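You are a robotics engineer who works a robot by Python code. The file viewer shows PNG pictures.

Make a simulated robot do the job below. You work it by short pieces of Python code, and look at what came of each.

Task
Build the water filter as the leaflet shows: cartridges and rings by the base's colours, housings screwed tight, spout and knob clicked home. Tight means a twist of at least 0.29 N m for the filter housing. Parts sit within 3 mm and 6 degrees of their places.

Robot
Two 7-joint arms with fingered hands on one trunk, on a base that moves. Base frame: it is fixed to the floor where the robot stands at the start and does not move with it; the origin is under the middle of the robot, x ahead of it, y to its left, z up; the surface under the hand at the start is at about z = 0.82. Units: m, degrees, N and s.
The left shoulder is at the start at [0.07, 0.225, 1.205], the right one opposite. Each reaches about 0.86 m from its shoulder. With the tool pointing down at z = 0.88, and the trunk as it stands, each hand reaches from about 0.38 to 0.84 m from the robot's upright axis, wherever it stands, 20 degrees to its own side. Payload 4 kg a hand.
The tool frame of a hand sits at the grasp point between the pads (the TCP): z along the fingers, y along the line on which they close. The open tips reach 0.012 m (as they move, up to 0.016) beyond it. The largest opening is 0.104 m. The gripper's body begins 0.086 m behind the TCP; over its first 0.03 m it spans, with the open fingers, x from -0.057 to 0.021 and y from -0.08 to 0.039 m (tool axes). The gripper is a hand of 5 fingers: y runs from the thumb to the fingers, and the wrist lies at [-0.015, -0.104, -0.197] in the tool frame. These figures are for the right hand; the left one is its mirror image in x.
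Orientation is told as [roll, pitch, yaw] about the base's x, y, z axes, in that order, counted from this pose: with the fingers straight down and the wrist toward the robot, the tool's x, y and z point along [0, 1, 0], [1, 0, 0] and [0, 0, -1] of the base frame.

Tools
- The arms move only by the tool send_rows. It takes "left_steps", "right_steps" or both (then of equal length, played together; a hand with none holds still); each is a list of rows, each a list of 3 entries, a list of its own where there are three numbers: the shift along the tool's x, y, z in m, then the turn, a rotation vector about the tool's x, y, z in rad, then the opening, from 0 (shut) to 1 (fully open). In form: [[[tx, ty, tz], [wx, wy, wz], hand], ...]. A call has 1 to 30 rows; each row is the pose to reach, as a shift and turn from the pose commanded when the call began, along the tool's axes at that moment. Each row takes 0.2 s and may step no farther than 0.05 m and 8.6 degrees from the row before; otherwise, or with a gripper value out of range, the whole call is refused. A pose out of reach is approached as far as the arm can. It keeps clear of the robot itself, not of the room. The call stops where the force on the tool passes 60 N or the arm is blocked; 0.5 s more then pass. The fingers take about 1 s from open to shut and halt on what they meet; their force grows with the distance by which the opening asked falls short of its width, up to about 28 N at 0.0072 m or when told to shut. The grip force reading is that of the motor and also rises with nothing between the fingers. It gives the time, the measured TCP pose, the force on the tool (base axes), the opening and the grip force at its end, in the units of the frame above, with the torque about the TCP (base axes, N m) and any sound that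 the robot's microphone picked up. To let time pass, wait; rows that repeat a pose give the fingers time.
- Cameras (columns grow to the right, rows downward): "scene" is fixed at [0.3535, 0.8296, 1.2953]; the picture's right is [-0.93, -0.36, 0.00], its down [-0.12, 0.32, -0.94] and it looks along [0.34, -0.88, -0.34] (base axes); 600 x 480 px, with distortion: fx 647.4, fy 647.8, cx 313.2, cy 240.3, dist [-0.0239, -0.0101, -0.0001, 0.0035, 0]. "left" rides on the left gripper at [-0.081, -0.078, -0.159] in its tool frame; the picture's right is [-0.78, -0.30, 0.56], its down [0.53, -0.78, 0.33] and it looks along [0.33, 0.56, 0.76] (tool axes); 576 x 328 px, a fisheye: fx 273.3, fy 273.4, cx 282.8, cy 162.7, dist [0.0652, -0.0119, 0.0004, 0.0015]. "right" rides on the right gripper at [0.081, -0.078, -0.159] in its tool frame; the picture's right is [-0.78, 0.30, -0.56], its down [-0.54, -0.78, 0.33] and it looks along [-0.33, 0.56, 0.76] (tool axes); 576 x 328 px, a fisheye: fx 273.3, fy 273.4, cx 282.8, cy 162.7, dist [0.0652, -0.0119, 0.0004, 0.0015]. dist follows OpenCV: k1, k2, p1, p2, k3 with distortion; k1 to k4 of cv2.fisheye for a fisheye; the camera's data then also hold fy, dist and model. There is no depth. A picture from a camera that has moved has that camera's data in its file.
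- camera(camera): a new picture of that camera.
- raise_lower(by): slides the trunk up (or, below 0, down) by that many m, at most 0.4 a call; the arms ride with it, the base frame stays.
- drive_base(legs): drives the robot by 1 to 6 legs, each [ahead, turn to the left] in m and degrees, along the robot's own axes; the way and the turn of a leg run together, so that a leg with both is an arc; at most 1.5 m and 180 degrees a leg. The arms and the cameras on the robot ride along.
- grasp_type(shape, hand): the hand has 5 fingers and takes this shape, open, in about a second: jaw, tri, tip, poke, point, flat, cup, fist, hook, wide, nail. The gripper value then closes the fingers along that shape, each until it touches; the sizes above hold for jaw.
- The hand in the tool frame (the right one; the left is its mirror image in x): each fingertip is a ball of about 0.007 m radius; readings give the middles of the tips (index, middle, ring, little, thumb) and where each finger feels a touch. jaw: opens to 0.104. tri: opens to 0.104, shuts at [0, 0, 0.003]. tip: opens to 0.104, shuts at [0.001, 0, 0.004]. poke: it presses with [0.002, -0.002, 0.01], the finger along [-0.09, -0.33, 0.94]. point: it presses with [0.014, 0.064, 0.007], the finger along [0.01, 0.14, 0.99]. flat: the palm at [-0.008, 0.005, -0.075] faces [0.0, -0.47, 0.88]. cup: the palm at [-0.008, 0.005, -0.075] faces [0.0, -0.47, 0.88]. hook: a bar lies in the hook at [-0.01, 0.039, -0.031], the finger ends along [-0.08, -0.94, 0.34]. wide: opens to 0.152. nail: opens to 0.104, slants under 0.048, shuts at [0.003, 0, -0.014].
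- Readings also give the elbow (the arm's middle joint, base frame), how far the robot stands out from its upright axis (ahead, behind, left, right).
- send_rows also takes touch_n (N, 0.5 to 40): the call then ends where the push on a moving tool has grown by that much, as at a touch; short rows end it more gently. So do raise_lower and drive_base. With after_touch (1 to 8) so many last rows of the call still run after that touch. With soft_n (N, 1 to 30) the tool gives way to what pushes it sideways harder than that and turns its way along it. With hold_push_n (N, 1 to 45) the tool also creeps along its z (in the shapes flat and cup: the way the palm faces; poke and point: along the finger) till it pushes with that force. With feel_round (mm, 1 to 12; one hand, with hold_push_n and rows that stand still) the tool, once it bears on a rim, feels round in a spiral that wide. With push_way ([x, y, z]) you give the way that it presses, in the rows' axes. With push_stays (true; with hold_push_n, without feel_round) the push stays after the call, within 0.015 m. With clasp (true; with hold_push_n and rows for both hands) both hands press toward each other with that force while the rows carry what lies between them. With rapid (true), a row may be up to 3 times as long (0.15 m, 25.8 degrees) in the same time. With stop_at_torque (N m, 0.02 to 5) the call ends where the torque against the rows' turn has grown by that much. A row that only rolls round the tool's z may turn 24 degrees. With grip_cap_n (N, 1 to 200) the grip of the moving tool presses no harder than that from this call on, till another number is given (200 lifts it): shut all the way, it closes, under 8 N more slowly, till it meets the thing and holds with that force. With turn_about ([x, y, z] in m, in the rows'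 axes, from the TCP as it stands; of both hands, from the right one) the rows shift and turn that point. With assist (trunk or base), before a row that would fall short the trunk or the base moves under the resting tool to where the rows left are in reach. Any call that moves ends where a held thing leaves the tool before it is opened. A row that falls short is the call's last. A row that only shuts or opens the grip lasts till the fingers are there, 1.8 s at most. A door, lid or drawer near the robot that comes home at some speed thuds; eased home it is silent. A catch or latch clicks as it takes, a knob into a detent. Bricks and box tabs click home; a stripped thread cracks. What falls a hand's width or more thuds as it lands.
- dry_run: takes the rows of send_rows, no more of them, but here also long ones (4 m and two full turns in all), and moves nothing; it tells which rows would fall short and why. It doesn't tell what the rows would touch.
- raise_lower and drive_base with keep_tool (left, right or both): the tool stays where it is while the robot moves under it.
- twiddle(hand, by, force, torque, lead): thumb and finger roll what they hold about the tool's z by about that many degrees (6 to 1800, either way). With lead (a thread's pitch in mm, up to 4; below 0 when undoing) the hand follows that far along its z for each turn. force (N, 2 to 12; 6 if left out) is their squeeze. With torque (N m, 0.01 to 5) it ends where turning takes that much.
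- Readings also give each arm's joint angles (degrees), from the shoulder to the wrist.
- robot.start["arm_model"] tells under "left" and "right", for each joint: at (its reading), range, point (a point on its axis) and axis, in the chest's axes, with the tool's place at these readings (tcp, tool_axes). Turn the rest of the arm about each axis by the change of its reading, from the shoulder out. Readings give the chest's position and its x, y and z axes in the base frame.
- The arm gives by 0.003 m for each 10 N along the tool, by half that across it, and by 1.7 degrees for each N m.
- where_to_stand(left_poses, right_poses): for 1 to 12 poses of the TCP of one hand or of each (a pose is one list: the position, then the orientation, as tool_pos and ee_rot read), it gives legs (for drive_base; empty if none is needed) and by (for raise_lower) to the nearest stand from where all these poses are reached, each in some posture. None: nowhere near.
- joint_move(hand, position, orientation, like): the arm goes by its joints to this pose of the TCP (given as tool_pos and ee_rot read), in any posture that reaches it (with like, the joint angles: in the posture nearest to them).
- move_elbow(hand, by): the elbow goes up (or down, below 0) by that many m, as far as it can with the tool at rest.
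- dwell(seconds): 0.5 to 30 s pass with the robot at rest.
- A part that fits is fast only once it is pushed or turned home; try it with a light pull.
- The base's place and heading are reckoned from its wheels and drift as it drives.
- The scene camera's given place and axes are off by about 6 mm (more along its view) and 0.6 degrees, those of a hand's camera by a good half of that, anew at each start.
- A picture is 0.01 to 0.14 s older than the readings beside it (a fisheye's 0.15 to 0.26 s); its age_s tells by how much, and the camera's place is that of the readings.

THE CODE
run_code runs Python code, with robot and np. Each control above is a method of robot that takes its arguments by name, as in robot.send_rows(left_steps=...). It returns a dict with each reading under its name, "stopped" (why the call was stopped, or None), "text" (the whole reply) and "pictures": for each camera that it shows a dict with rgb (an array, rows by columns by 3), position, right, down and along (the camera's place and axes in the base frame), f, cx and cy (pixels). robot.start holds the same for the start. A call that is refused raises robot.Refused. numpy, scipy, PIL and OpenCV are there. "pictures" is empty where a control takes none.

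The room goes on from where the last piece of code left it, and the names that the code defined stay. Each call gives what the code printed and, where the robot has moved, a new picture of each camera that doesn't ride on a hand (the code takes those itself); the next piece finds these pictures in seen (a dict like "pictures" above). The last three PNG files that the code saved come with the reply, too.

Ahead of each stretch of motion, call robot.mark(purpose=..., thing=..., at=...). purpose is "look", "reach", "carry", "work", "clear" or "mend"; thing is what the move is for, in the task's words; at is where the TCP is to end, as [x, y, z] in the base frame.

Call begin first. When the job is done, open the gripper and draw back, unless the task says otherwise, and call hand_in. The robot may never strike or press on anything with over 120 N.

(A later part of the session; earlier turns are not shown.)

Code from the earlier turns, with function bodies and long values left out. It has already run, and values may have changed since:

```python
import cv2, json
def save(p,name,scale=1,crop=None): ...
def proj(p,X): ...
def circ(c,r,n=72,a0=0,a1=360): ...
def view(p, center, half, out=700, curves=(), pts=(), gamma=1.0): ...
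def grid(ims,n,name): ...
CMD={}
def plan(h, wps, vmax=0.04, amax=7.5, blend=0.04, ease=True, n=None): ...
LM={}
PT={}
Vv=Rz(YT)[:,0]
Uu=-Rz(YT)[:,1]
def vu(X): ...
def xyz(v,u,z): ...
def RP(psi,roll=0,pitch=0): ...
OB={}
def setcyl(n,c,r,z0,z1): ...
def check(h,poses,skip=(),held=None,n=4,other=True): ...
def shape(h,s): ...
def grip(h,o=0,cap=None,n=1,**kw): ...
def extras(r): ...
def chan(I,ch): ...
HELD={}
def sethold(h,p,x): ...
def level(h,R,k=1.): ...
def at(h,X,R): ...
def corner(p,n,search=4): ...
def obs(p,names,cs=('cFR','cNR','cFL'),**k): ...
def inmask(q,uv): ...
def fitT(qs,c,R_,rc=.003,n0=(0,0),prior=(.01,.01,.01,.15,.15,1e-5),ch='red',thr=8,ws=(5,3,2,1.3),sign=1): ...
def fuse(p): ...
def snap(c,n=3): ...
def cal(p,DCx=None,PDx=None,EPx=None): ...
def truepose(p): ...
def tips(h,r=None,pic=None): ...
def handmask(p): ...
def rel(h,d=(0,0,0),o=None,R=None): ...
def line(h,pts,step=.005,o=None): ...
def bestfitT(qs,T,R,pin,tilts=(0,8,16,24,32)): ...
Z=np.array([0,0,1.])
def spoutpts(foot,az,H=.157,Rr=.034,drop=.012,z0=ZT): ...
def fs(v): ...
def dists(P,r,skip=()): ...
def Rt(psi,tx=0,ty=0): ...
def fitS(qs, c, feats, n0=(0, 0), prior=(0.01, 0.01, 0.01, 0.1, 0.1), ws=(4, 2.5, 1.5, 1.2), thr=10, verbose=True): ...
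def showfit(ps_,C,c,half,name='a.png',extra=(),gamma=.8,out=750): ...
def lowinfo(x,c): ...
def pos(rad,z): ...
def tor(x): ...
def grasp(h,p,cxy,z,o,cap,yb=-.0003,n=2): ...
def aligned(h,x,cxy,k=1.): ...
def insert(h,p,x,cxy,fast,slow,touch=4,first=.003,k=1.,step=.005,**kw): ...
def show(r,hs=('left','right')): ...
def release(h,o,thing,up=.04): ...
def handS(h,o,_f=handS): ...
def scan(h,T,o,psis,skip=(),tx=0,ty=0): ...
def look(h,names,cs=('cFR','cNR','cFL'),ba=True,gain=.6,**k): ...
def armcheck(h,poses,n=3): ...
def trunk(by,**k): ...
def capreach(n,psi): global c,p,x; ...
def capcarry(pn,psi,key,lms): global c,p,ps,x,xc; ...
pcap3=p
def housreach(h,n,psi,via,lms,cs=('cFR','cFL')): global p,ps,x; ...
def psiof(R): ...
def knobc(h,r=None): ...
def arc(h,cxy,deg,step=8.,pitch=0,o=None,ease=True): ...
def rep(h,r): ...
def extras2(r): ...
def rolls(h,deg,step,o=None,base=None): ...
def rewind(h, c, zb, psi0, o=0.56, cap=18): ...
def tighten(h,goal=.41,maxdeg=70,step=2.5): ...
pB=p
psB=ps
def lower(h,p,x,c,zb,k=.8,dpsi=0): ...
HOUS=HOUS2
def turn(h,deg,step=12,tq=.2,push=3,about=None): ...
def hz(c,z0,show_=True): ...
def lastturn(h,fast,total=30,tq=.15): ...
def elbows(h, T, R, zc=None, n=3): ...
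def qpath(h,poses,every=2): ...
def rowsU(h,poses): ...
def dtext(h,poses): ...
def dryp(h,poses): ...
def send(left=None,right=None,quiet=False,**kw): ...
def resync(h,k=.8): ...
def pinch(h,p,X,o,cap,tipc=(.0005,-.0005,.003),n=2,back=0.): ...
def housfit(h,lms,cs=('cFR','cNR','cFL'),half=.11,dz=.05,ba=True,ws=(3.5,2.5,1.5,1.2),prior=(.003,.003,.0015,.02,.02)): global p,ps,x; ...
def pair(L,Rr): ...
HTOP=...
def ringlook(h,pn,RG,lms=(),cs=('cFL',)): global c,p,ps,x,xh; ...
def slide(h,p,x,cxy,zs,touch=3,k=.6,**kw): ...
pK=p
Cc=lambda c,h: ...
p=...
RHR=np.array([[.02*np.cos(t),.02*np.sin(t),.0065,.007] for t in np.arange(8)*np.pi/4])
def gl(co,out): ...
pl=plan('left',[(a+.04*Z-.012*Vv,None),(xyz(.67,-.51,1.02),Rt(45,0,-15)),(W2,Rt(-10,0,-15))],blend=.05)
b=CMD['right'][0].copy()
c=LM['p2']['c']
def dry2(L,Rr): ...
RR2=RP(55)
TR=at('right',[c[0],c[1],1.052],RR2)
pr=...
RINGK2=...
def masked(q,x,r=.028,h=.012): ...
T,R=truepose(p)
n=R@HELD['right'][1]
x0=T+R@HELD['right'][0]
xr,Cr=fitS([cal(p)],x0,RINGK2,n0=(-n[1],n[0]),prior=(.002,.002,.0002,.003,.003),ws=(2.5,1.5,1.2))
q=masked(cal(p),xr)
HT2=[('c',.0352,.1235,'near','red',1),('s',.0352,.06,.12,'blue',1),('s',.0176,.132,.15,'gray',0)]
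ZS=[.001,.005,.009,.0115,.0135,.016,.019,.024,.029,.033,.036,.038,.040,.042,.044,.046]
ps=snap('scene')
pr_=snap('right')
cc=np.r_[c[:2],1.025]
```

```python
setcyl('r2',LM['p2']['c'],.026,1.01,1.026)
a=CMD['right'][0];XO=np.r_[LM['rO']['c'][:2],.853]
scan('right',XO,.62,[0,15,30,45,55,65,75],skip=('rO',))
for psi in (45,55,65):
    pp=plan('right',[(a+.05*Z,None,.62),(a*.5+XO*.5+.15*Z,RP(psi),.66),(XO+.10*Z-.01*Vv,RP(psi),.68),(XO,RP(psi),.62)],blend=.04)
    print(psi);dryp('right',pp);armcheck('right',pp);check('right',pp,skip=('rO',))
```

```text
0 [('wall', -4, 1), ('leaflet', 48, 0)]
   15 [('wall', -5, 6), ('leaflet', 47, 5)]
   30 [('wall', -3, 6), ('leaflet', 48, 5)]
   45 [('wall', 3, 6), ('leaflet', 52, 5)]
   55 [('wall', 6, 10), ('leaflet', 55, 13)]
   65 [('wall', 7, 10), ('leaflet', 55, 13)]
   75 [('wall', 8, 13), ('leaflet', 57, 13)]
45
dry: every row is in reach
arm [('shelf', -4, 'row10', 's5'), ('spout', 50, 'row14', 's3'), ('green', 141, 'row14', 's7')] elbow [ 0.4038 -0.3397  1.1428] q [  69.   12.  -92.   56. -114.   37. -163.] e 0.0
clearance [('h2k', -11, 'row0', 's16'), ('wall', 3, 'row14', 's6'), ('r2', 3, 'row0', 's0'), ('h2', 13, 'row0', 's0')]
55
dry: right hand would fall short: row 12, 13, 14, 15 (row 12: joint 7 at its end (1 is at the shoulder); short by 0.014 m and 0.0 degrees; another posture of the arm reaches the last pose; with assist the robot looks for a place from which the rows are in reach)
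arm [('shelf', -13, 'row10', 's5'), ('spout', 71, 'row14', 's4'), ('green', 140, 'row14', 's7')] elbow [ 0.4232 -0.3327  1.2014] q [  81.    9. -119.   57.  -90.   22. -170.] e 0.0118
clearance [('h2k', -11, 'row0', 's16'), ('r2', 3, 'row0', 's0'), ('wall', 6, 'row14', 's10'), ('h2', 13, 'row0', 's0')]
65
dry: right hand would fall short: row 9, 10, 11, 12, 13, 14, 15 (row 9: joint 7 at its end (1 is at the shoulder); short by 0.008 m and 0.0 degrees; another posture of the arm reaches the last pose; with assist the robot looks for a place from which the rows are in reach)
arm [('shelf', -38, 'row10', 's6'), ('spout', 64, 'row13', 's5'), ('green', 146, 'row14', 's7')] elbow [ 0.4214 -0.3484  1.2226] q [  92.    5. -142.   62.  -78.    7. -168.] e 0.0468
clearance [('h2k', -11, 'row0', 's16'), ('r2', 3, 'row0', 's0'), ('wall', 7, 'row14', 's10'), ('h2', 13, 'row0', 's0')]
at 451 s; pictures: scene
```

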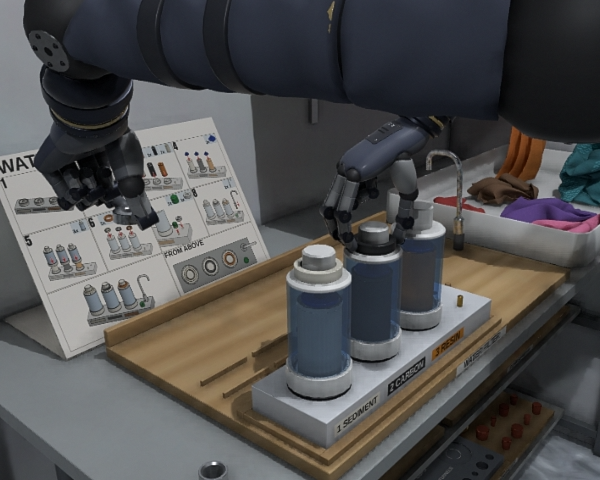

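```python
OB['wall']=('b',[.785,-.49,.8406],[.8,.19,.8696])
scan('right',XO,.59,[-75,-60,-50,-45,45,48,52,56],skip=('rO',))
for psi,mid in ((-50,0),(-60,0),(48,45),(52,45),(56,45)):
    pp=plan('right',[(a+.05*Z,None,.62),(xyz(.60,-.27,1.06),RP(mid if psi>0 else 30),.64),(xyz(.68,-.20,.93),RP(psi if psi>0 else psi/2),.66),(XO+.035*Z-.01*Vv,RP(psi),.62),(XO,RP(psi),.59)],blend=.04)
    print(psi);dryp('right',pp);armcheck('right',pp);check('right',pp[2:],skip=('rO',))
```

```text
-75 [('wall', 19, 1), ('leaflet', 65, 0)]
   -60 [('wall', 9, 1), ('leaflet', 58, 0)]
   -50 [('wall', 4, 1), ('leaflet', 55, 0)]
   -45 [('wall', 2, 1), ('leaflet', 53, 0)]
   45 [('wall', 2, 6), ('leaflet', 53, 5)]
   48 [('wall', 3, 6), ('leaflet', 54, 5)]
   52 [('wall', 4, 10), ('leaflet', 55, 13)]
   56 [('wall', 4, 10), ('leaflet', 55, 13)]
-50
dry: right hand would fall short: row 18, 19 (row 18: the arm would meet the robot's body; short by 0.013 m and 1.0 degrees; the last pose is in reach with the trunk moved by -0.05 m; with assist the robot looks for a place from which the rows are in reach)
arm [('h3k', 76, 'row13', 's6'), ('h3', 79, 'row18', 's5'), ('shelf', 87, 'row7', 's13')] elbow [ 0.4117 -0.1609  1.1475] q [  68.  -20.  -90.   18. -141.   80.  -73.] e 0.0073
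clearance [('wall', 4, 'row16', 's1'), ('h2k', 26, 'row0', 's16'), ('r2', 37, 'row0', 's16'), ('h3k', 38, 'row1', 's16')]
-60
dry: right hand would fall short: row 18, 19, 20 (row 18: the arm would meet the robot's body; short by 0.028 m and 7.0 degrees; the last pose is in reach with the trunk moved by -0.15 m; with assist the robot looks for a place from which the rows are in reach)
arm [('h3k', 76, 'row14', 's6'), ('h3', 84, 'row14', 's6'), ('shelf', 87, 'row7', 's13')] elbow [ 0.4207 -0.1678  1.1694] q [  75.  -19. -119.   23. -109.   79.  -60.] e 0.021
clearance [('wall', 9, 'row17', 's1'), ('h2k', 26, 'row0', 's16'), ('r2', 38, 'row0', 's16'), ('h3k', 38, 'row1', 's16')]
48
dry: every row is in reach
arm [('shelf', 37, 'row10', 's5'), ('spout', 49, 'row13', 's3'), ('h3k', 133, 'row8', 's7')] elbow [ 0.4051 -0.3394  1.1457] q [  70.   12.  -93.   55. -109.   36. -169.] e 0.0
clearance [('wall', 3, 'row11', 's6'), ('h2k', 28, 'row0', 's16'), ('r2', 39, 'row0', 's16'), ('h3k', 40, 'row1', 's16')]
52
dry: right hand would fall short: row 13, 14 (row 13: joint 7 at its end (1 is at the shoulder); short by 0.007 m and 0.0 degrees; another posture of the arm reaches the last pose; with assist the robot looks for a place from which the rows are in reach)
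arm [('shelf', 32, 'row12', 's4'), ('spout', 68, 'row11', 's3'), ('h3k', 138, 'row8', 's7')] elbow [ 0.4228 -0.3311  1.1971] q [  80.    9. -117.   56.  -90.   24. -169.] e 0.0056
clearance [('wall', 4, 'row11', 's10'), ('h2k', 28, 'row0', 's16'), ('r2', 39, 'row0', 's16'), ('h3k', 40, 'row1', 's16')]
56
dry: right hand would fall short: row 12, 13, 14 (row 12: joint 7 at its end (1 is at the shoulder); short by 0.018 m and 0.0 degrees; another posture of the arm reaches the last pose; with assist the robot looks for a place from which the rows are in reach)
arm [('shelf', 18, 'row11', 's4'), ('spout', 71, 'row13', 's4'), ('green', 139, 'row13', 's7')] elbow [ 0.4232 -0.3333  1.2023] q [  82.   10. -119.   58.  -90.   22. -170.] e 0.0137
clearance [('wall', 4, 'row11', 's10'), ('h2k', 28, 'row0', 's16'), ('r2', 39, 'row0', 's16'), ('h3k', 40, 'row1', 's16')]
at 451 s; pictures: scene
```

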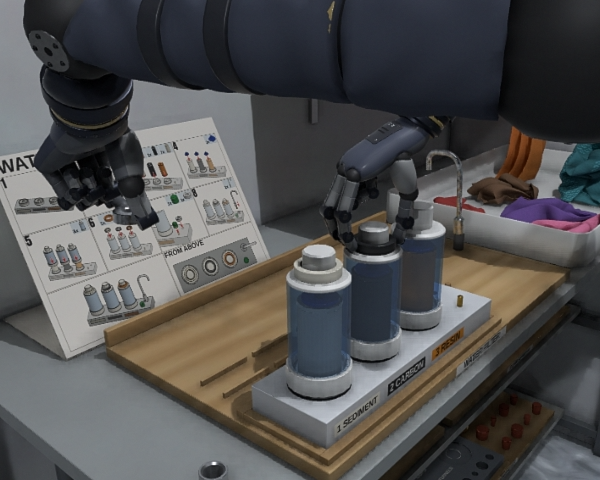

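```python
release('right',.62,'black ring');resync('right',.7);a=CMD['right'][0].copy();RO=RP(46)
pp=plan('right',[(a+.05*Z,None,.62),(xyz(.60,-.27,1.06),RP(45),.62),(xyz(.68,-.20,.93),RO,.62),(XO+.033*Z-.006*Vv,RO,.62)],blend=.04)
robot.mark(purpose='reach',thing='orange ring',at=XO.tolist())
RINGO=[('c',.0260,.012,'far','orange',1),('c',.0260,.0003,'near','orange',1),('c',.019,.012,'near','orange',-1),('c',.019,.0003,'far','orange',-1),('s',.026,.002,.010,'orange',1)]
if dryp('right',pp+[(XO,RO,.59)]):
    send(right=pp);p=look('right',[]);pO=p
    x,C=fitS([cal(p)],np.r_[LM['rO']['c'][:2],.8406],RINGO,prior=(.004,.004,.0003,.001,.001));print(vu(x[:3]))
    v,u=vu(x[:3])[:2];ps=snap('scene')
    wl=np.array([xyz(.785,u+d_,z_) for d_ in np.linspace(-.06,.06,30) for z_ in(.8406,.8696)])
    grid([view(cal(p),x[:3]+.01*Z,.07,700,[C[0],wl]),view(cal(ps),np.r_[LM['p2']['c'][:2],1.02],.05,700)],2,'a.png');save(p,'b.png',2)
```

```text
resync [-0.   0.   0.1] [ 0.   0.2 -0.5]
dry: every row is in reach
right pos [0.735, -0.1129, 0.8831] cmd [ 0.7326 -0.1145  0.886 ] rot [0.1, 0.3, 27.9] F [0.3, -0.8, 0.3] Tq [-0.01, 0.03, -0.02] open 0.0646 grip 0.1 q [73.4, 13.6, -95.0, 61.6, -111.7, 39.0, -161.1] elb [0.4087, -0.3529, 1.1663]
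t 455.9 stopped None {"right joints allow a turn about the tool's z of": [90.0, 0.0]}
true-cmd [ 0.4  1.8 -3. ] [-0.1   0.21  0.39] PD [0. 0. 0. 0. 0. 0.]
fitS [ 0.74   -0.117   0.8406] tilt [-0. -0.] n ['68/98'] med 0.26
[ 0.7389 -0.1236  0.8406]
at 456 s; pictures: scene, a.png, b.png
```

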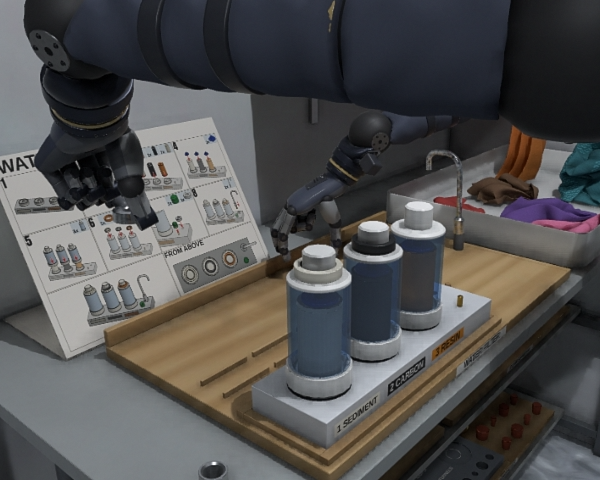

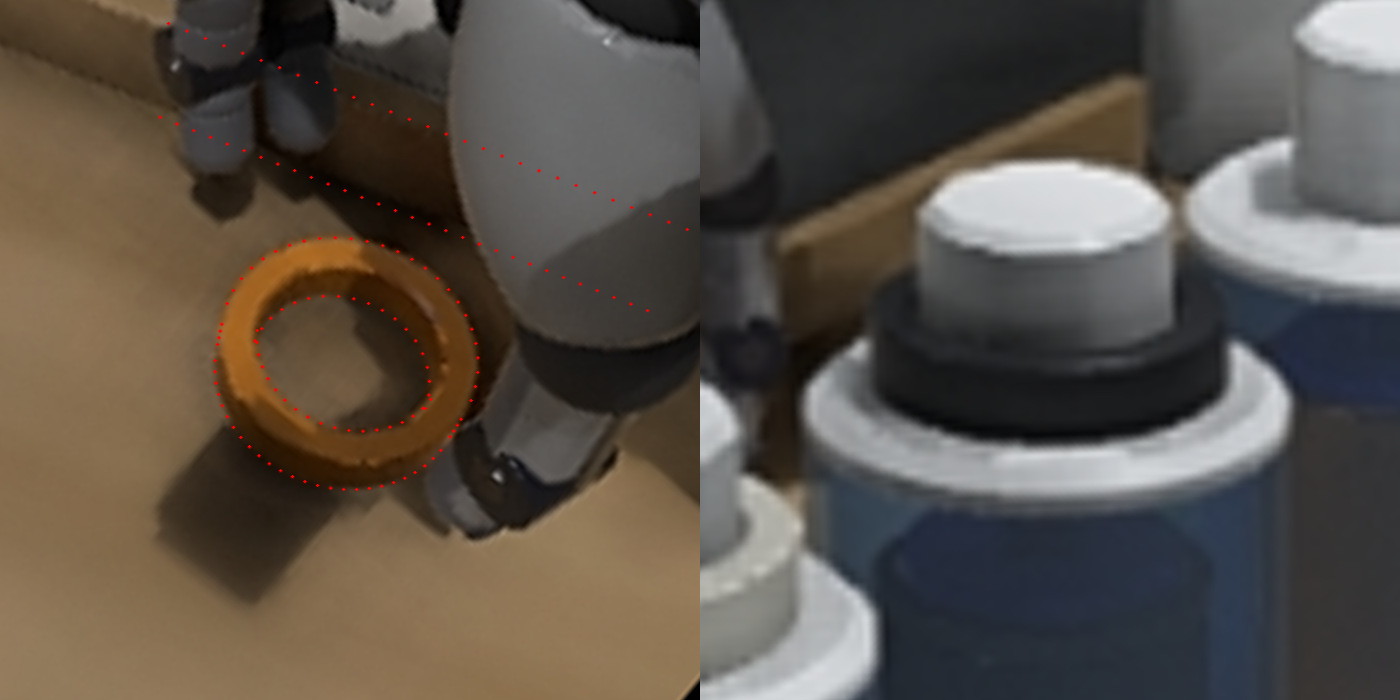

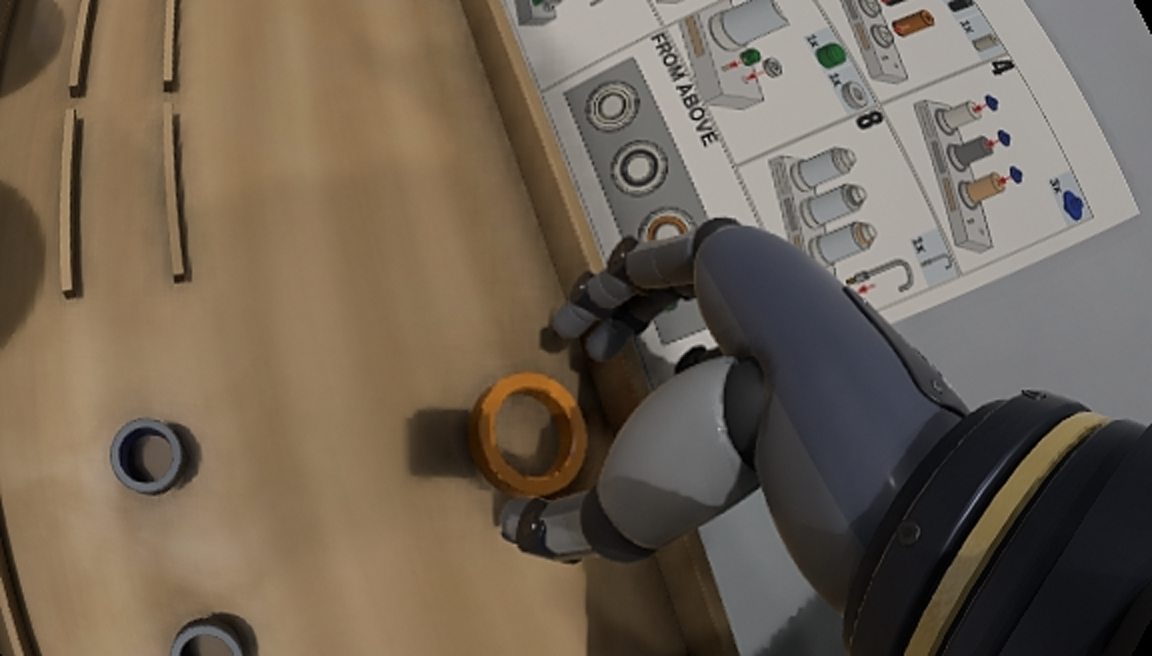

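```python
xO,_=fitS([cal(p)],x[:3],RINGO,prior=(.004,.004,.002,.001,.001))
T,R=truepose(p);d=np.r_[x[:2],.8406+.0088]-R@np.array([0,.0005,.0035])-T;print(d)
r=send(right=plan('right',[rel('right',d*[1,1,.4]-.001*Vv,.60),rel('right',d,.59)],vmax=.013,blend=.005),quiet=True);print(r['right_tool_pos'],r['right_force'],r.get('right_touch'))
r=send(right=[rel('right',o=0)]*2,grip_cap_n=7);print(r['right_fingertips'])
ok=r['right_opening']>.04
LM['rO']['gone']=True;OB.pop('rO',None)
if ok:
    resync('right',.6);b=CMD['right'][0].copy();c=LM['p3']['c'];RR3=RP(55);HELD['right']=(np.array([0,-.0003,.0125]),np.array([0,0,-1.]));TR=at('right',[c[0],c[1],1.052],RR3)
    pr=plan('right',[(b+.04*Z-.01*Vv,None),(xyz(.66,-.19,.94),RP(45)),(xyz(.57,-.21,1.10),RP(50)),(TR+.03*Z+.012*Vv,RR3),(TR,RR3)],blend=.04)
    check('right',pr,held=RHR,n=5);armcheck('right',pr)
    robot.mark(purpose='carry',thing='orange ring',at=[*c[:2].tolist(),1.026])
    go=dryp('right',pr+[(TR-.04*Z,RR3,0)])
```

```text
fitS [ 0.7402 -0.117   0.8404] tilt [-0. -0.] n ['67/98'] med 0.29
[ 0.0067 -0.0045 -0.0301]
[0.7392, -0.1155, 0.8556] [-3.8, 1.1, 2.2] [None, [-0.0135, 0.055, -0.0105], None, None, None]
right pos [0.7396, -0.1173, 0.8535] cmd [ 0.7394 -0.1179  0.8541] rot [0.0, 0.2, 27.8] F [0.2, 0.1, 0.4] Tq [0.0, -0.02, 0.01] open 0.0452 grip 6.9 q [70.7, 11.5, -95.0, 55.5, -109.7, 36.1, -165.9] elb [0.4074, -0.3381, 1.1496]
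t 459.0 stopped None {'right_mean force': [-1.26, 0.51, 0.79], 'right_touch': [[0.007, 0.0242, 0.0041], [-0.0065, 0.0228, 0.0042], None, None, [-0.0005, -0.0266, 0.003]], "right joints allow a turn about the tool's z of": [80.0, 0.0]}
[[0.009, 0.0284, 0.0037], [-0.0077, 0.0274, 0.0046], [-0.0254, -0.0066, -0.058], [-0.0355, -0.0081, -0.0638], [0.0003, -0.0321, 0.0023]]
resync [-0.05  0.09  0.12] [ 0.2  0.6 -0.6]
clearance [('h3k', 9, 'row12', 's36'), ('wall', 23, 'row0', 's10'), ('h3', 35, 'row12', 's30'), ('h2', 52, 'row12', 's31'), ('r2', 56, 'row12', 's31')]
arm [('shelf', 33, 'row1', 's5'), ('spout', 61, 'row0', 's3'), ('h3k', 136, 'row4', 's7')] elbow [ 0.4298 -0.3287  1.2652] q [  91.    9.  -91.  111. -121.   69. -119.] e 0.0
dry: every row is in reach
at 459 s; pictures: scene
```

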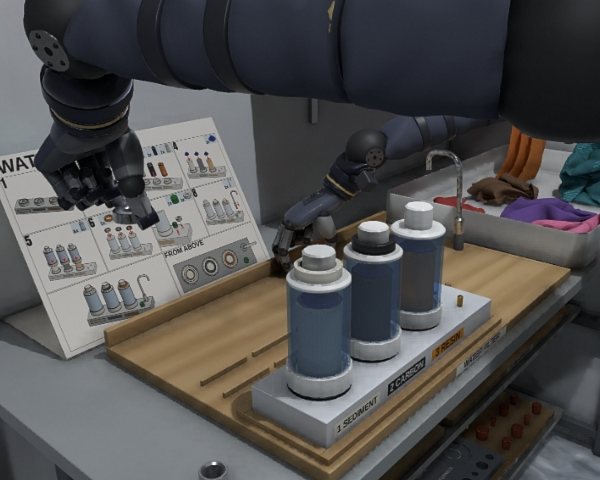

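```python
def ringlook2(h,pn,RG):
    global p,ps,xr,xh,c
    c=LM[pn]['c'];p=look(h,[]);ps=snap('scene');T,R=truepose(p);n=R@HELD[h][1];x0=T+R@HELD[h][0]
    xr,Cr=fitS([cal(p)],x0,RG,n0=(-n[1],n[0]),prior=(.002,.002,.0005,.01,.01),ws=(3,2,1.5,1.2));print('ring in tool',R.T@(xr[:3]-T))
    xs,Cs=fitS([cal(ps)],xr[:3],RG[:2]+RG[4:],n0=xr[3:5],prior=(.002,.002,.002,.01,.01),ws=(2.5,1.5,1.2))
    xh,C1=fitS([masked(cal(p),xr)],np.r_[c[:2],.8852+xr[2]-xs[2]],HT2,prior=(.003,.003,1e-5,1e-5,1e-5),ws=(3,2,1.5,1.2))
    xhs,C2=fitS([masked(cal(ps),xs)],np.r_[c[:2],.8852],HTOP,prior=(.0005,.0005,.0005,1e-5,1e-5),ws=(2.5,1.5,1.2))
    L_=np.array([.93,.36]);print('hand: ring-housing',((xr[:2]-xh[:2])*1000).round(1),'along scene-left',round((xr[:2]-xh[:2])@L_*1000,1),' scene:',round((xs[:2]-xhs[:2])@L_*1000,1))
    showfit([p,ps],[np.vstack([Cr[0],C1[0],circ(xh[:3]+.1565*Z,.017,30)]),np.vstack([Cs[0],C2[0]])],xr[:3]-.012*Z,.055)
send(right=pr);ringlook2('right','p3',RINGO)
```

```text
right pos [0.5163, 0.0543, 1.0637] cmd [0.5147 0.056  1.0645] rot [0.0, 0.0, 36.6] F [0.1, 0.5, 0.1] Tq [0.0, -0.02, 0.02] open 0.0432 grip 7.2 q [89.6, 9.2, -90.1, 110.9, -122.2, 69.9, -119.1] elb [0.43, -0.3312, 1.2608]
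t 462.1 stopped None {'right_touch': [[0.0063, 0.0239, 0.0042], [-0.0063, 0.0231, 0.0041], None, None, [-0.0001, -0.0265, 0.0031]], "right joints allow a turn about the tool's z of": [100.0, -30.0]}
true-cmd [ 1.6 -1.3 -1.3] [-0.07  0.1   0.05] PD [0. 0. 0. 0. 0. 0.]
fitS [0.5171 0.0552 1.048 ] tilt [-0.3 -0.4] n ['46/98'] med 0.18
ring in tool [-0.0001  0.0009  0.0152]
fitS [0.516  0.0546 1.0499] tilt [ 1.7 -0.3] n ['47/60'] med 0.22
fitS [0.517  0.0554 0.8833] tilt [0. 0.] n ['32/78'] med 0.36
fitS [0.5151 0.056  0.8853] tilt [0. 0.] n ['100/163'] med 0.37
hand: ring-housing [ 0.1 -0.2] along scene-left 0.0  scene: 0.3
at 463 s; pictures: scene, a.png
```

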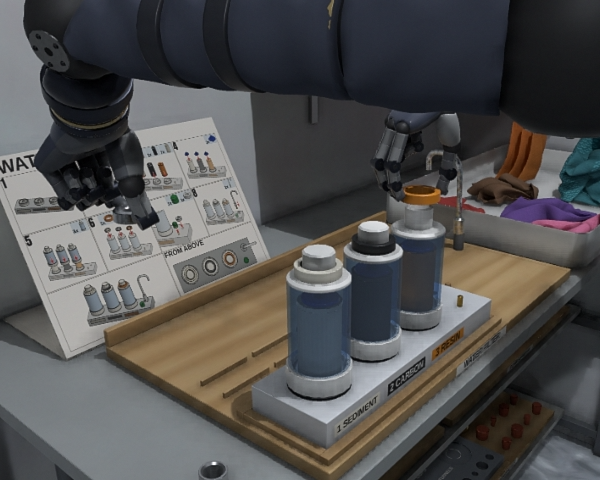

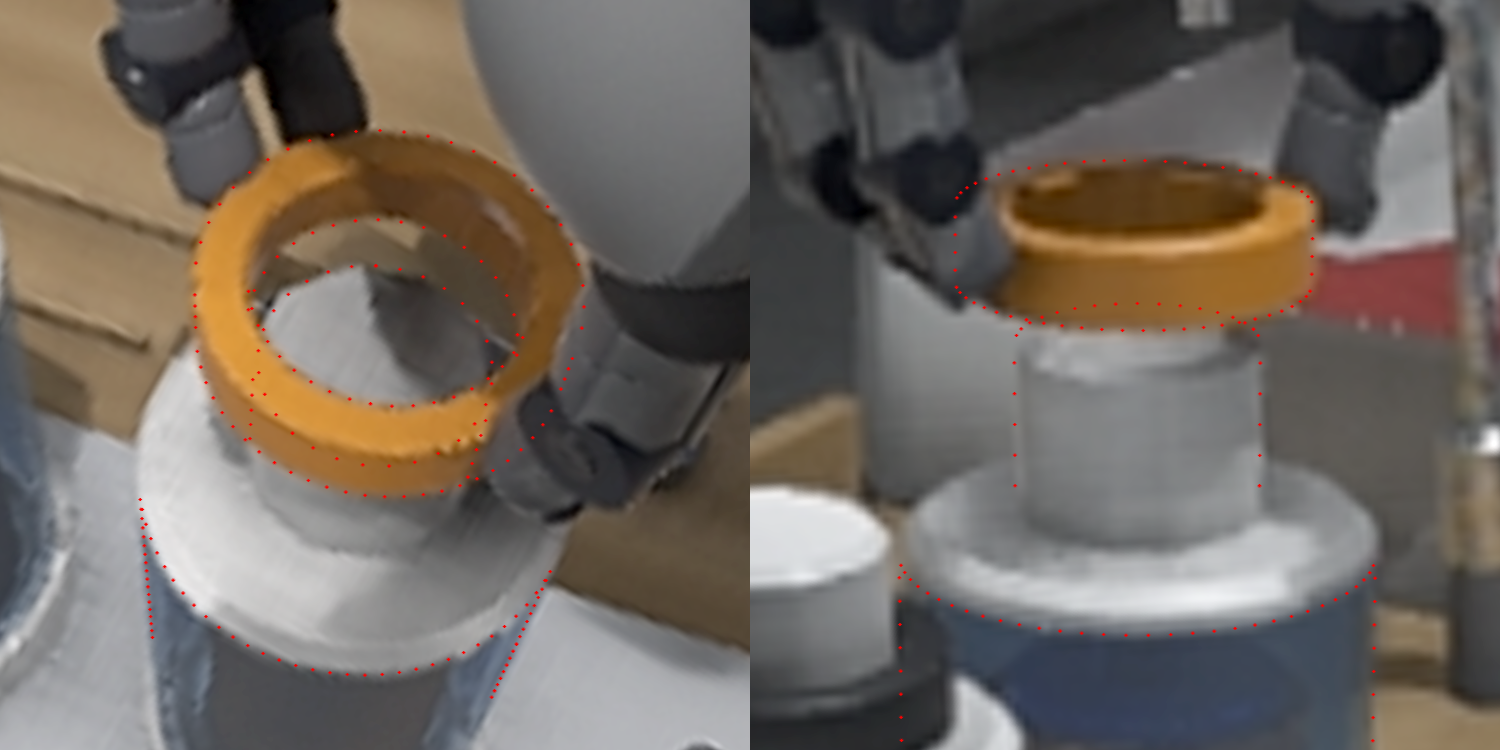

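```python
r=slide('right',p,xr,xh[:2],[.001,.005,.0075,.0095,.012,.016,.021,.026,.030,.033,.035,.037,.039,.041,.043],touch=5,k=0.)
ps=snap('scene');pr_=snap('right');cc=np.r_[c[:2],1.025]
grid([view(cal(ps),cc,.05,600),view(cal(pr_),cc,.05,600)],2,'a.png')
cg=np.r_[PT['green'][:2],.852];cs_=np.r_[PT['stem'][:2],.89]
grid([view(cal(pB),cg,.025,500),view(cal(pcap3),cg,.025,500),view(cal(pK),cg,.025,500),view(cal(psB),cg,.025,500),view(cal(ps),cs_,.025,500),view(cal(pr_),cs_,.025,500)],3,'b.png')
```

```text
right pos [0.5148, 0.0549, 1.0281] cmd [0.5148 0.0549 1.0281] rot [0.0, 0.1, 36.6] F [-0.4, -0.1, 1.1] Tq [-0.03, 0.01, 0.0] open 0.0438 grip 6.5 q [86.2, 9.0, -93.5, 110.4, -127.1, 67.7, -117.7] elb [0.4302, -0.3318, 1.2408]
t 466.2 stopped stopped in row 15 (right hand): the force on the tool changed by as much as was asked; the commanded pose now lies on the row's line, as far along as the tool got {'right_touch': [[0.008, 0.0232, 0.004], [-0.0068, 0.0228, 0.0038], None, None, [0.0001, -0.0279, 0.0033]], "right joints allow a turn about the tool's z of": [100.0, -30.0]}
went down 0.0351 bottom at 1.0128
at 466 s; pictures: scene, a.png, b.png
```

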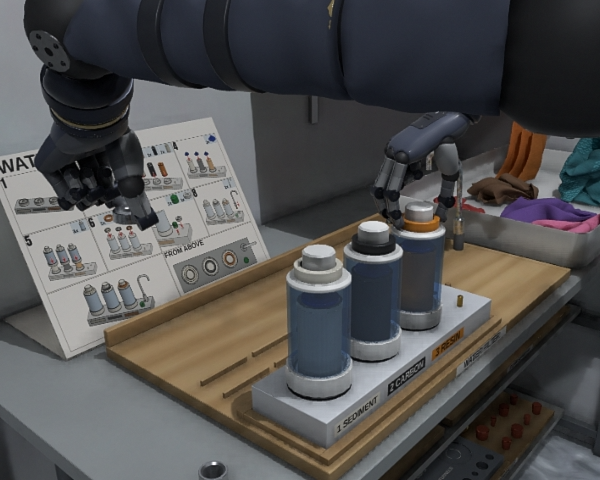

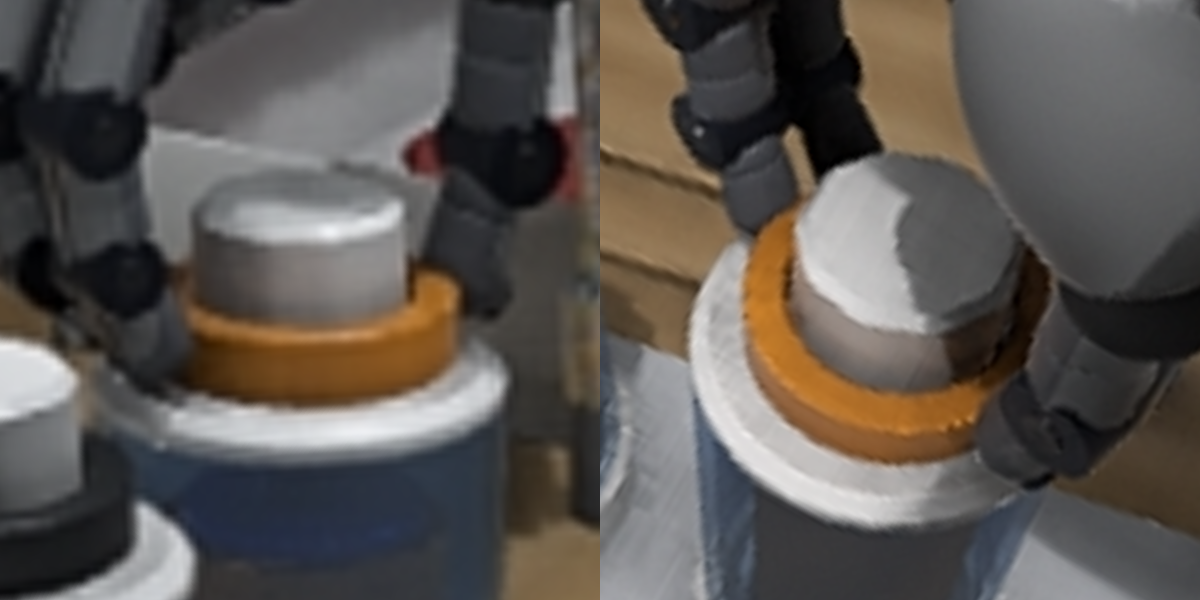

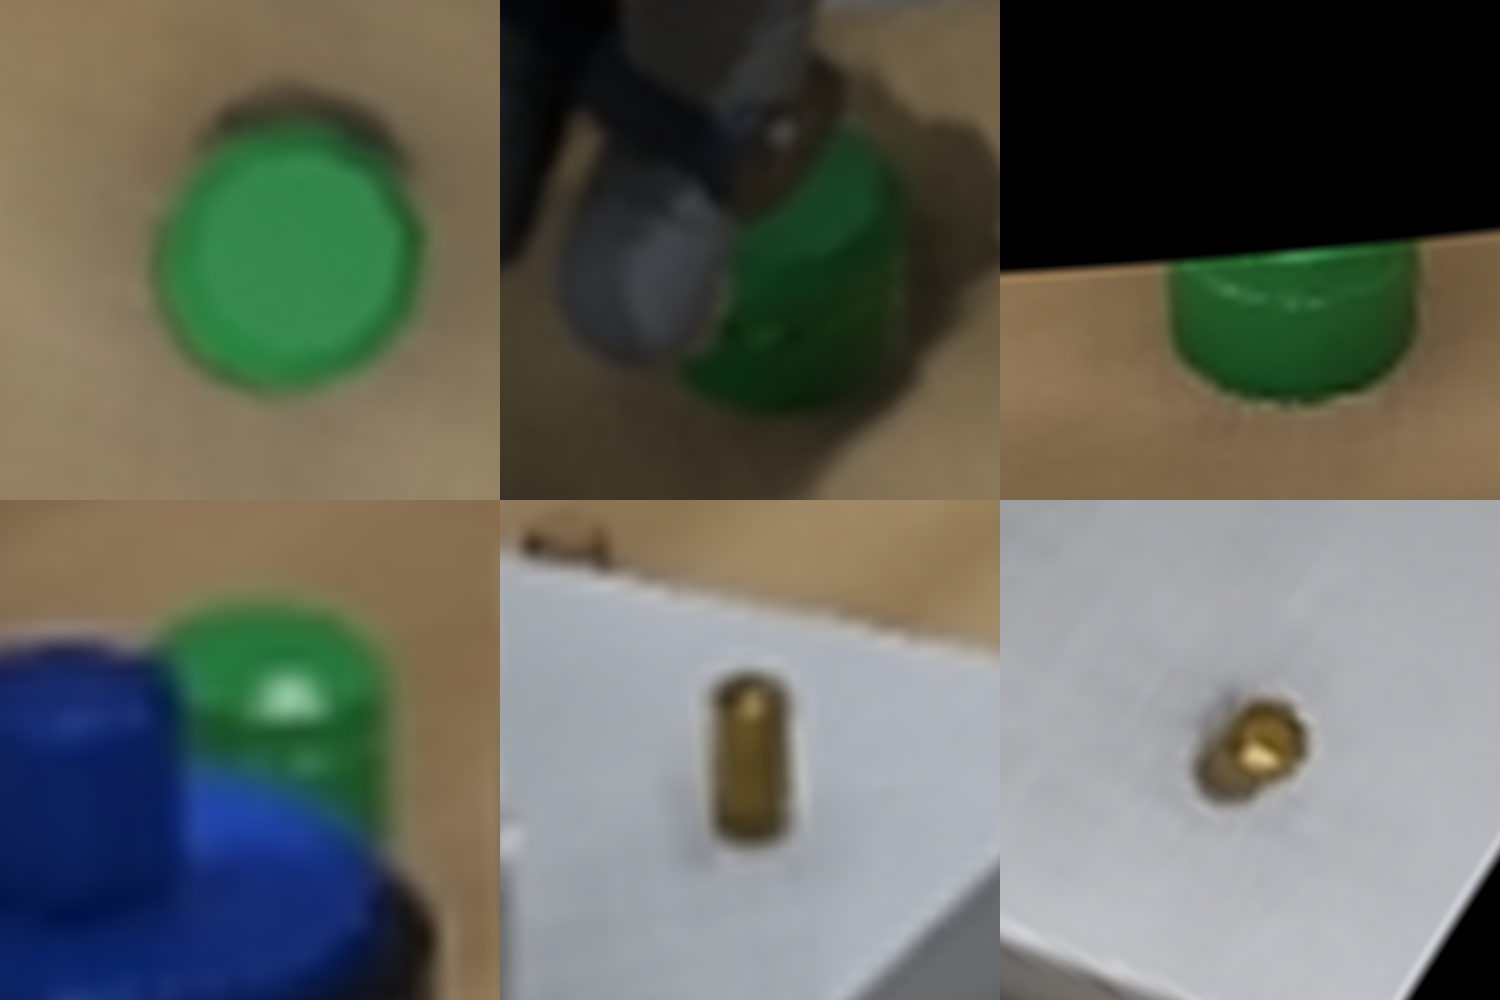

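```python
setcyl('r3',LM['p3']['c'],.026,1.01,1.026)
_chan=globals().get('_chan',chan)
def chan(A,ch):
    if ch=='green': A=np.asarray(A,float);return 1.5*(A[...,1]-.5*A[...,0]-.5*A[...,2])
    return _chan(A,ch)
GRN=[('c',.0125,.0003,'near','green',1),('s',.0125,.002,.012,'green',1),('c',.0118,.0205,'far','green',1)]
xg,C=fitS([cal(pB),cal(pK),cal(pcap3),cal(psB)],np.r_[.6265,-.2005,.8406],GRN,prior=(.004,.004,.0005,.001,.001))
showfit([pB,pK,pcap3,psB],C,xg[:3]+.011*Z,.022,out=400)
XG=np.r_[xg[:2],.856];XS=np.r_[PT['stem'][:2],.896]
scan('right',XG,.36,[-20,0,20,40],skip=('green',));scan('right',XS,.36,[-45,-30,-15,0,15,30],skip=('stem','base'))
a=CMD['right'][0]
for psi in (-30,-15,0,15):
    pp=plan('right',[(a+.05*Z,None,.6),(xyz(.56,-.09,1.06),RP(30),.4),(XG+.09*Z-.02*Vv,RP(10),.38),(XG,RP(10),.36),(XG+.09*Z,RP(10)),(XS+.06*Z+.03*Uu,RP(psi)),(XS,RP(psi))],blend=.03)
    print(psi);dryp('right',pp);armcheck('right',pp);check('right',pp[2:],skip=('green','stem','base'))
```

```text
fitS [ 0.6271 -0.2015  0.8414] tilt [-0. -0.] n ['31/31', '17/31', '9/31', '17/31'] med 0.44
   -20 [('wall', 80, 2), ('spout', 98, 21)]
   0 [('wall', 80, 2), ('spout', 93, 25)]
   20 [('spout', 66, 27), ('wall', 78, 13)]
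   40 [('spout', 34, 27), ('wall', 70, 13)]
   -45 [('h3k', 9, 28), ('h3', 12, 25)]
   -30 [('h3', 20, 24), ('h3k', 27, 28)]
   -15 [('h3', 21, 23), ('p3', 36, 1)]
   0 [('h3', 17, 23), ('p3', 28, 1)]
   15 [('h3', 8, 4), ('p3', 20, 1)]
   30 [('h3', 0, 4), ('p3', 14, 1)]
-30
dry: every row is in reach
arm [('shelf', 70, 'row13', 's7'), ('spout', 72, 'row12', 's5'), ('h3', 75, 'row22', 's7')] elbow [ 0.4272 -0.2358  1.1668] q [  74.   -7. -108.  100. -128.  110.  -31.] e 0.0
clearance [('h3', 20, 'row20', 's24'), ('h3k', 25, 'row0', 's0'), ('r3', 29, 'row20', 's28'), ('h2', 38, 'row20', 's28')]
-15
dry: every row is in reach
arm [('spout', 71, 'row12', 's5'), ('shelf', 71, 'row13', 's7'), ('h3', 88, 'row22', 's7')] elbow [ 0.4272 -0.256   1.1681] q [  74.   -4. -110.  106. -135.  105.  -42.] e 0.0
clearance [('h3', 21, 'row20', 's23'), ('h3k', 25, 'row0', 's0'), ('p3', 36, 'row20', 's1'), ('r3', 36, 'row20', 's24')]
0
dry: every row is in reach
arm [('spout', 71, 'row12', 's5'), ('shelf', 71, 'row13', 's7'), ('h3', 99, 'row22', 's7')] elbow [ 0.4073 -0.2918  1.1261] q [  66.    3. -104.  112. -150.  104.  -62.] e 0.0
clearance [('h3', 17, 'row20', 's23'), ('h3k', 25, 'row0', 's0'), ('p3', 28, 'row20', 's1'), ('r3', 33, 'row20', 's23')]
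15
dry: every row is in reach
arm [('spout', 71, 'row12', 's5'), ('shelf', 71, 'row13', 's7'), ('h3', 108, 'row22', 's7')] elbow [ 0.4058 -0.3181  1.1357] q [  68.    8. -106.  116. -153.   94.  -74.] e 0.0
clearance [('h3', 8, 'row20', 's4'), ('p3', 20, 'row20', 's1'), ('h3k', 25, 'row0', 's0'), ('r3', 30, 'row20', 's23')]
at 466 s; pictures: scene, a.png
```

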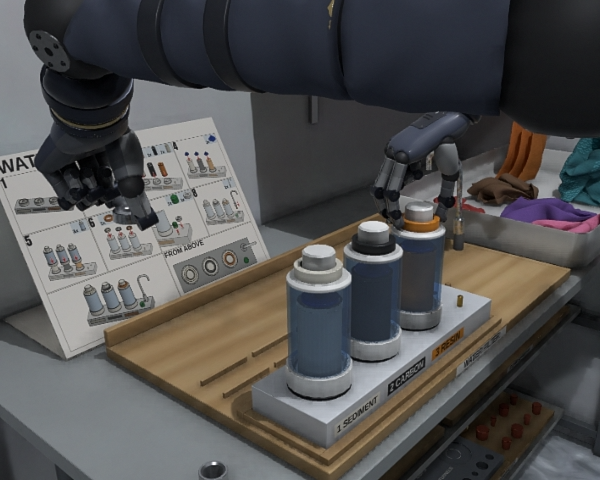

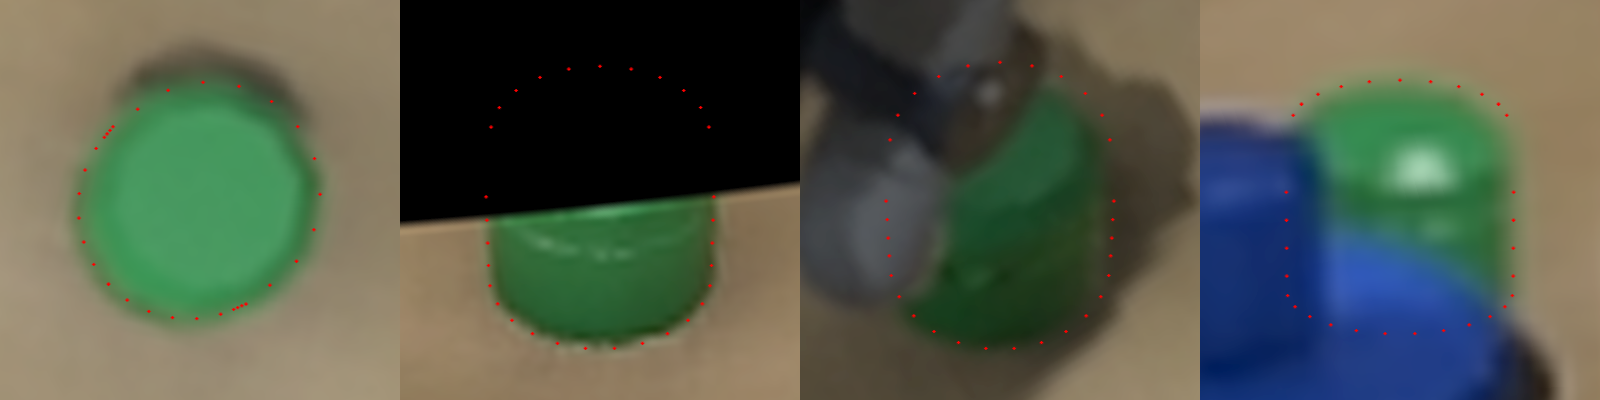

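```python
def chan(I,ch):
    if ch=='green': I=np.asarray(I,float);return 1.5*(I[...,1]-.5*I[...,0]-.5*I[...,2])
    if ch=='red': return I[...,0]
    if ch=='lred': return 60*np.log(I[...,0].clip(0)+15)
    return _chan(I,ch)
setcyl('green',xg[:2],.0125,.84,.863)
release('right',.62,'orange ring');resync('right',.7);a=CMD['right'][0].copy();RG=RP(0)
pp=plan('right',[(a+.05*Z,None,.6),(xyz(.56,-.08,1.05),RP(25),.45),(XG+.085*Z-.015*Vv,RG,.40),(XG+.03*Z,RG,.40)],blend=.035)
check('right',pp,n=5);armcheck('right',pp)
robot.mark(purpose='reach',thing='green knob',at=XG.tolist())
if dryp('right',pp+[(XG,RG,.38)]):
    send(right=pp);p=look('right',['hole'],cs=('cFR',),minfrac=.6);pG=p;ps=snap('scene')
    x,C=fitS([cal(p)],np.r_[xg[:2],.8406],GRN,prior=(.004,.004,.0003,.001,.001))
    grid([view(cal(p),x[:3]+.011*Z,.035,700,[C[0]]),view(cal(ps),np.r_[LM['p3']['c'][:2],1.02],.05,700)],2,'a.png');save(p,'b.png',2)
```

```text
resync [0. 0. 0.] [ 1.6  0.5 -0.6]
clearance [('h3k', 12, 'row0', 's16'), ('r3', 16, 'row0', 's16'), ('green', 17, 'row11', 's16'), ('h3', 22, 'row0', 's0'), ('h2', 33, 'row0', 's0')]
arm [('shelf', 76, 'row0', 's13'), ('spout', 78, 'row11', 's5'), ('h3', 165, 'row11', 's7')] elbow [ 0.3644 -0.4334  1.1748] q [  73.   30. -100.   97. -146.   71.  -88.] e 0.0
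dry: every row is in reach
right pos [0.6266, -0.2039, 0.8861] cmd [ 0.6271 -0.2015  0.886 ] rot [0.2, 0.2, -18.4] F [0.0, 0.9, 1.0] Tq [0.0, 0.01, -0.01] open 0.0415 grip 0.1 q [73.1, 30.3, -100.2, 97.8, -146.2, 71.0, -88.0] elb [0.3625, -0.4353, 1.1747]
t 470.7 stopped None {"right joints allow a turn about the tool's z of": [140.0, -50.0]}
167 right 
  corners [('cFR', None)]
true-cmd [-1.  -1.8 -0.2] [0.2  0.05 0.07] PD [0. 0. 0. 0. 0. 0.]
fitS [ 0.6284 -0.201   0.8406] tilt [-0.  0.] n ['29/31'] med 0.26
at 471 s; pictures: scene, a.png, b.png
```

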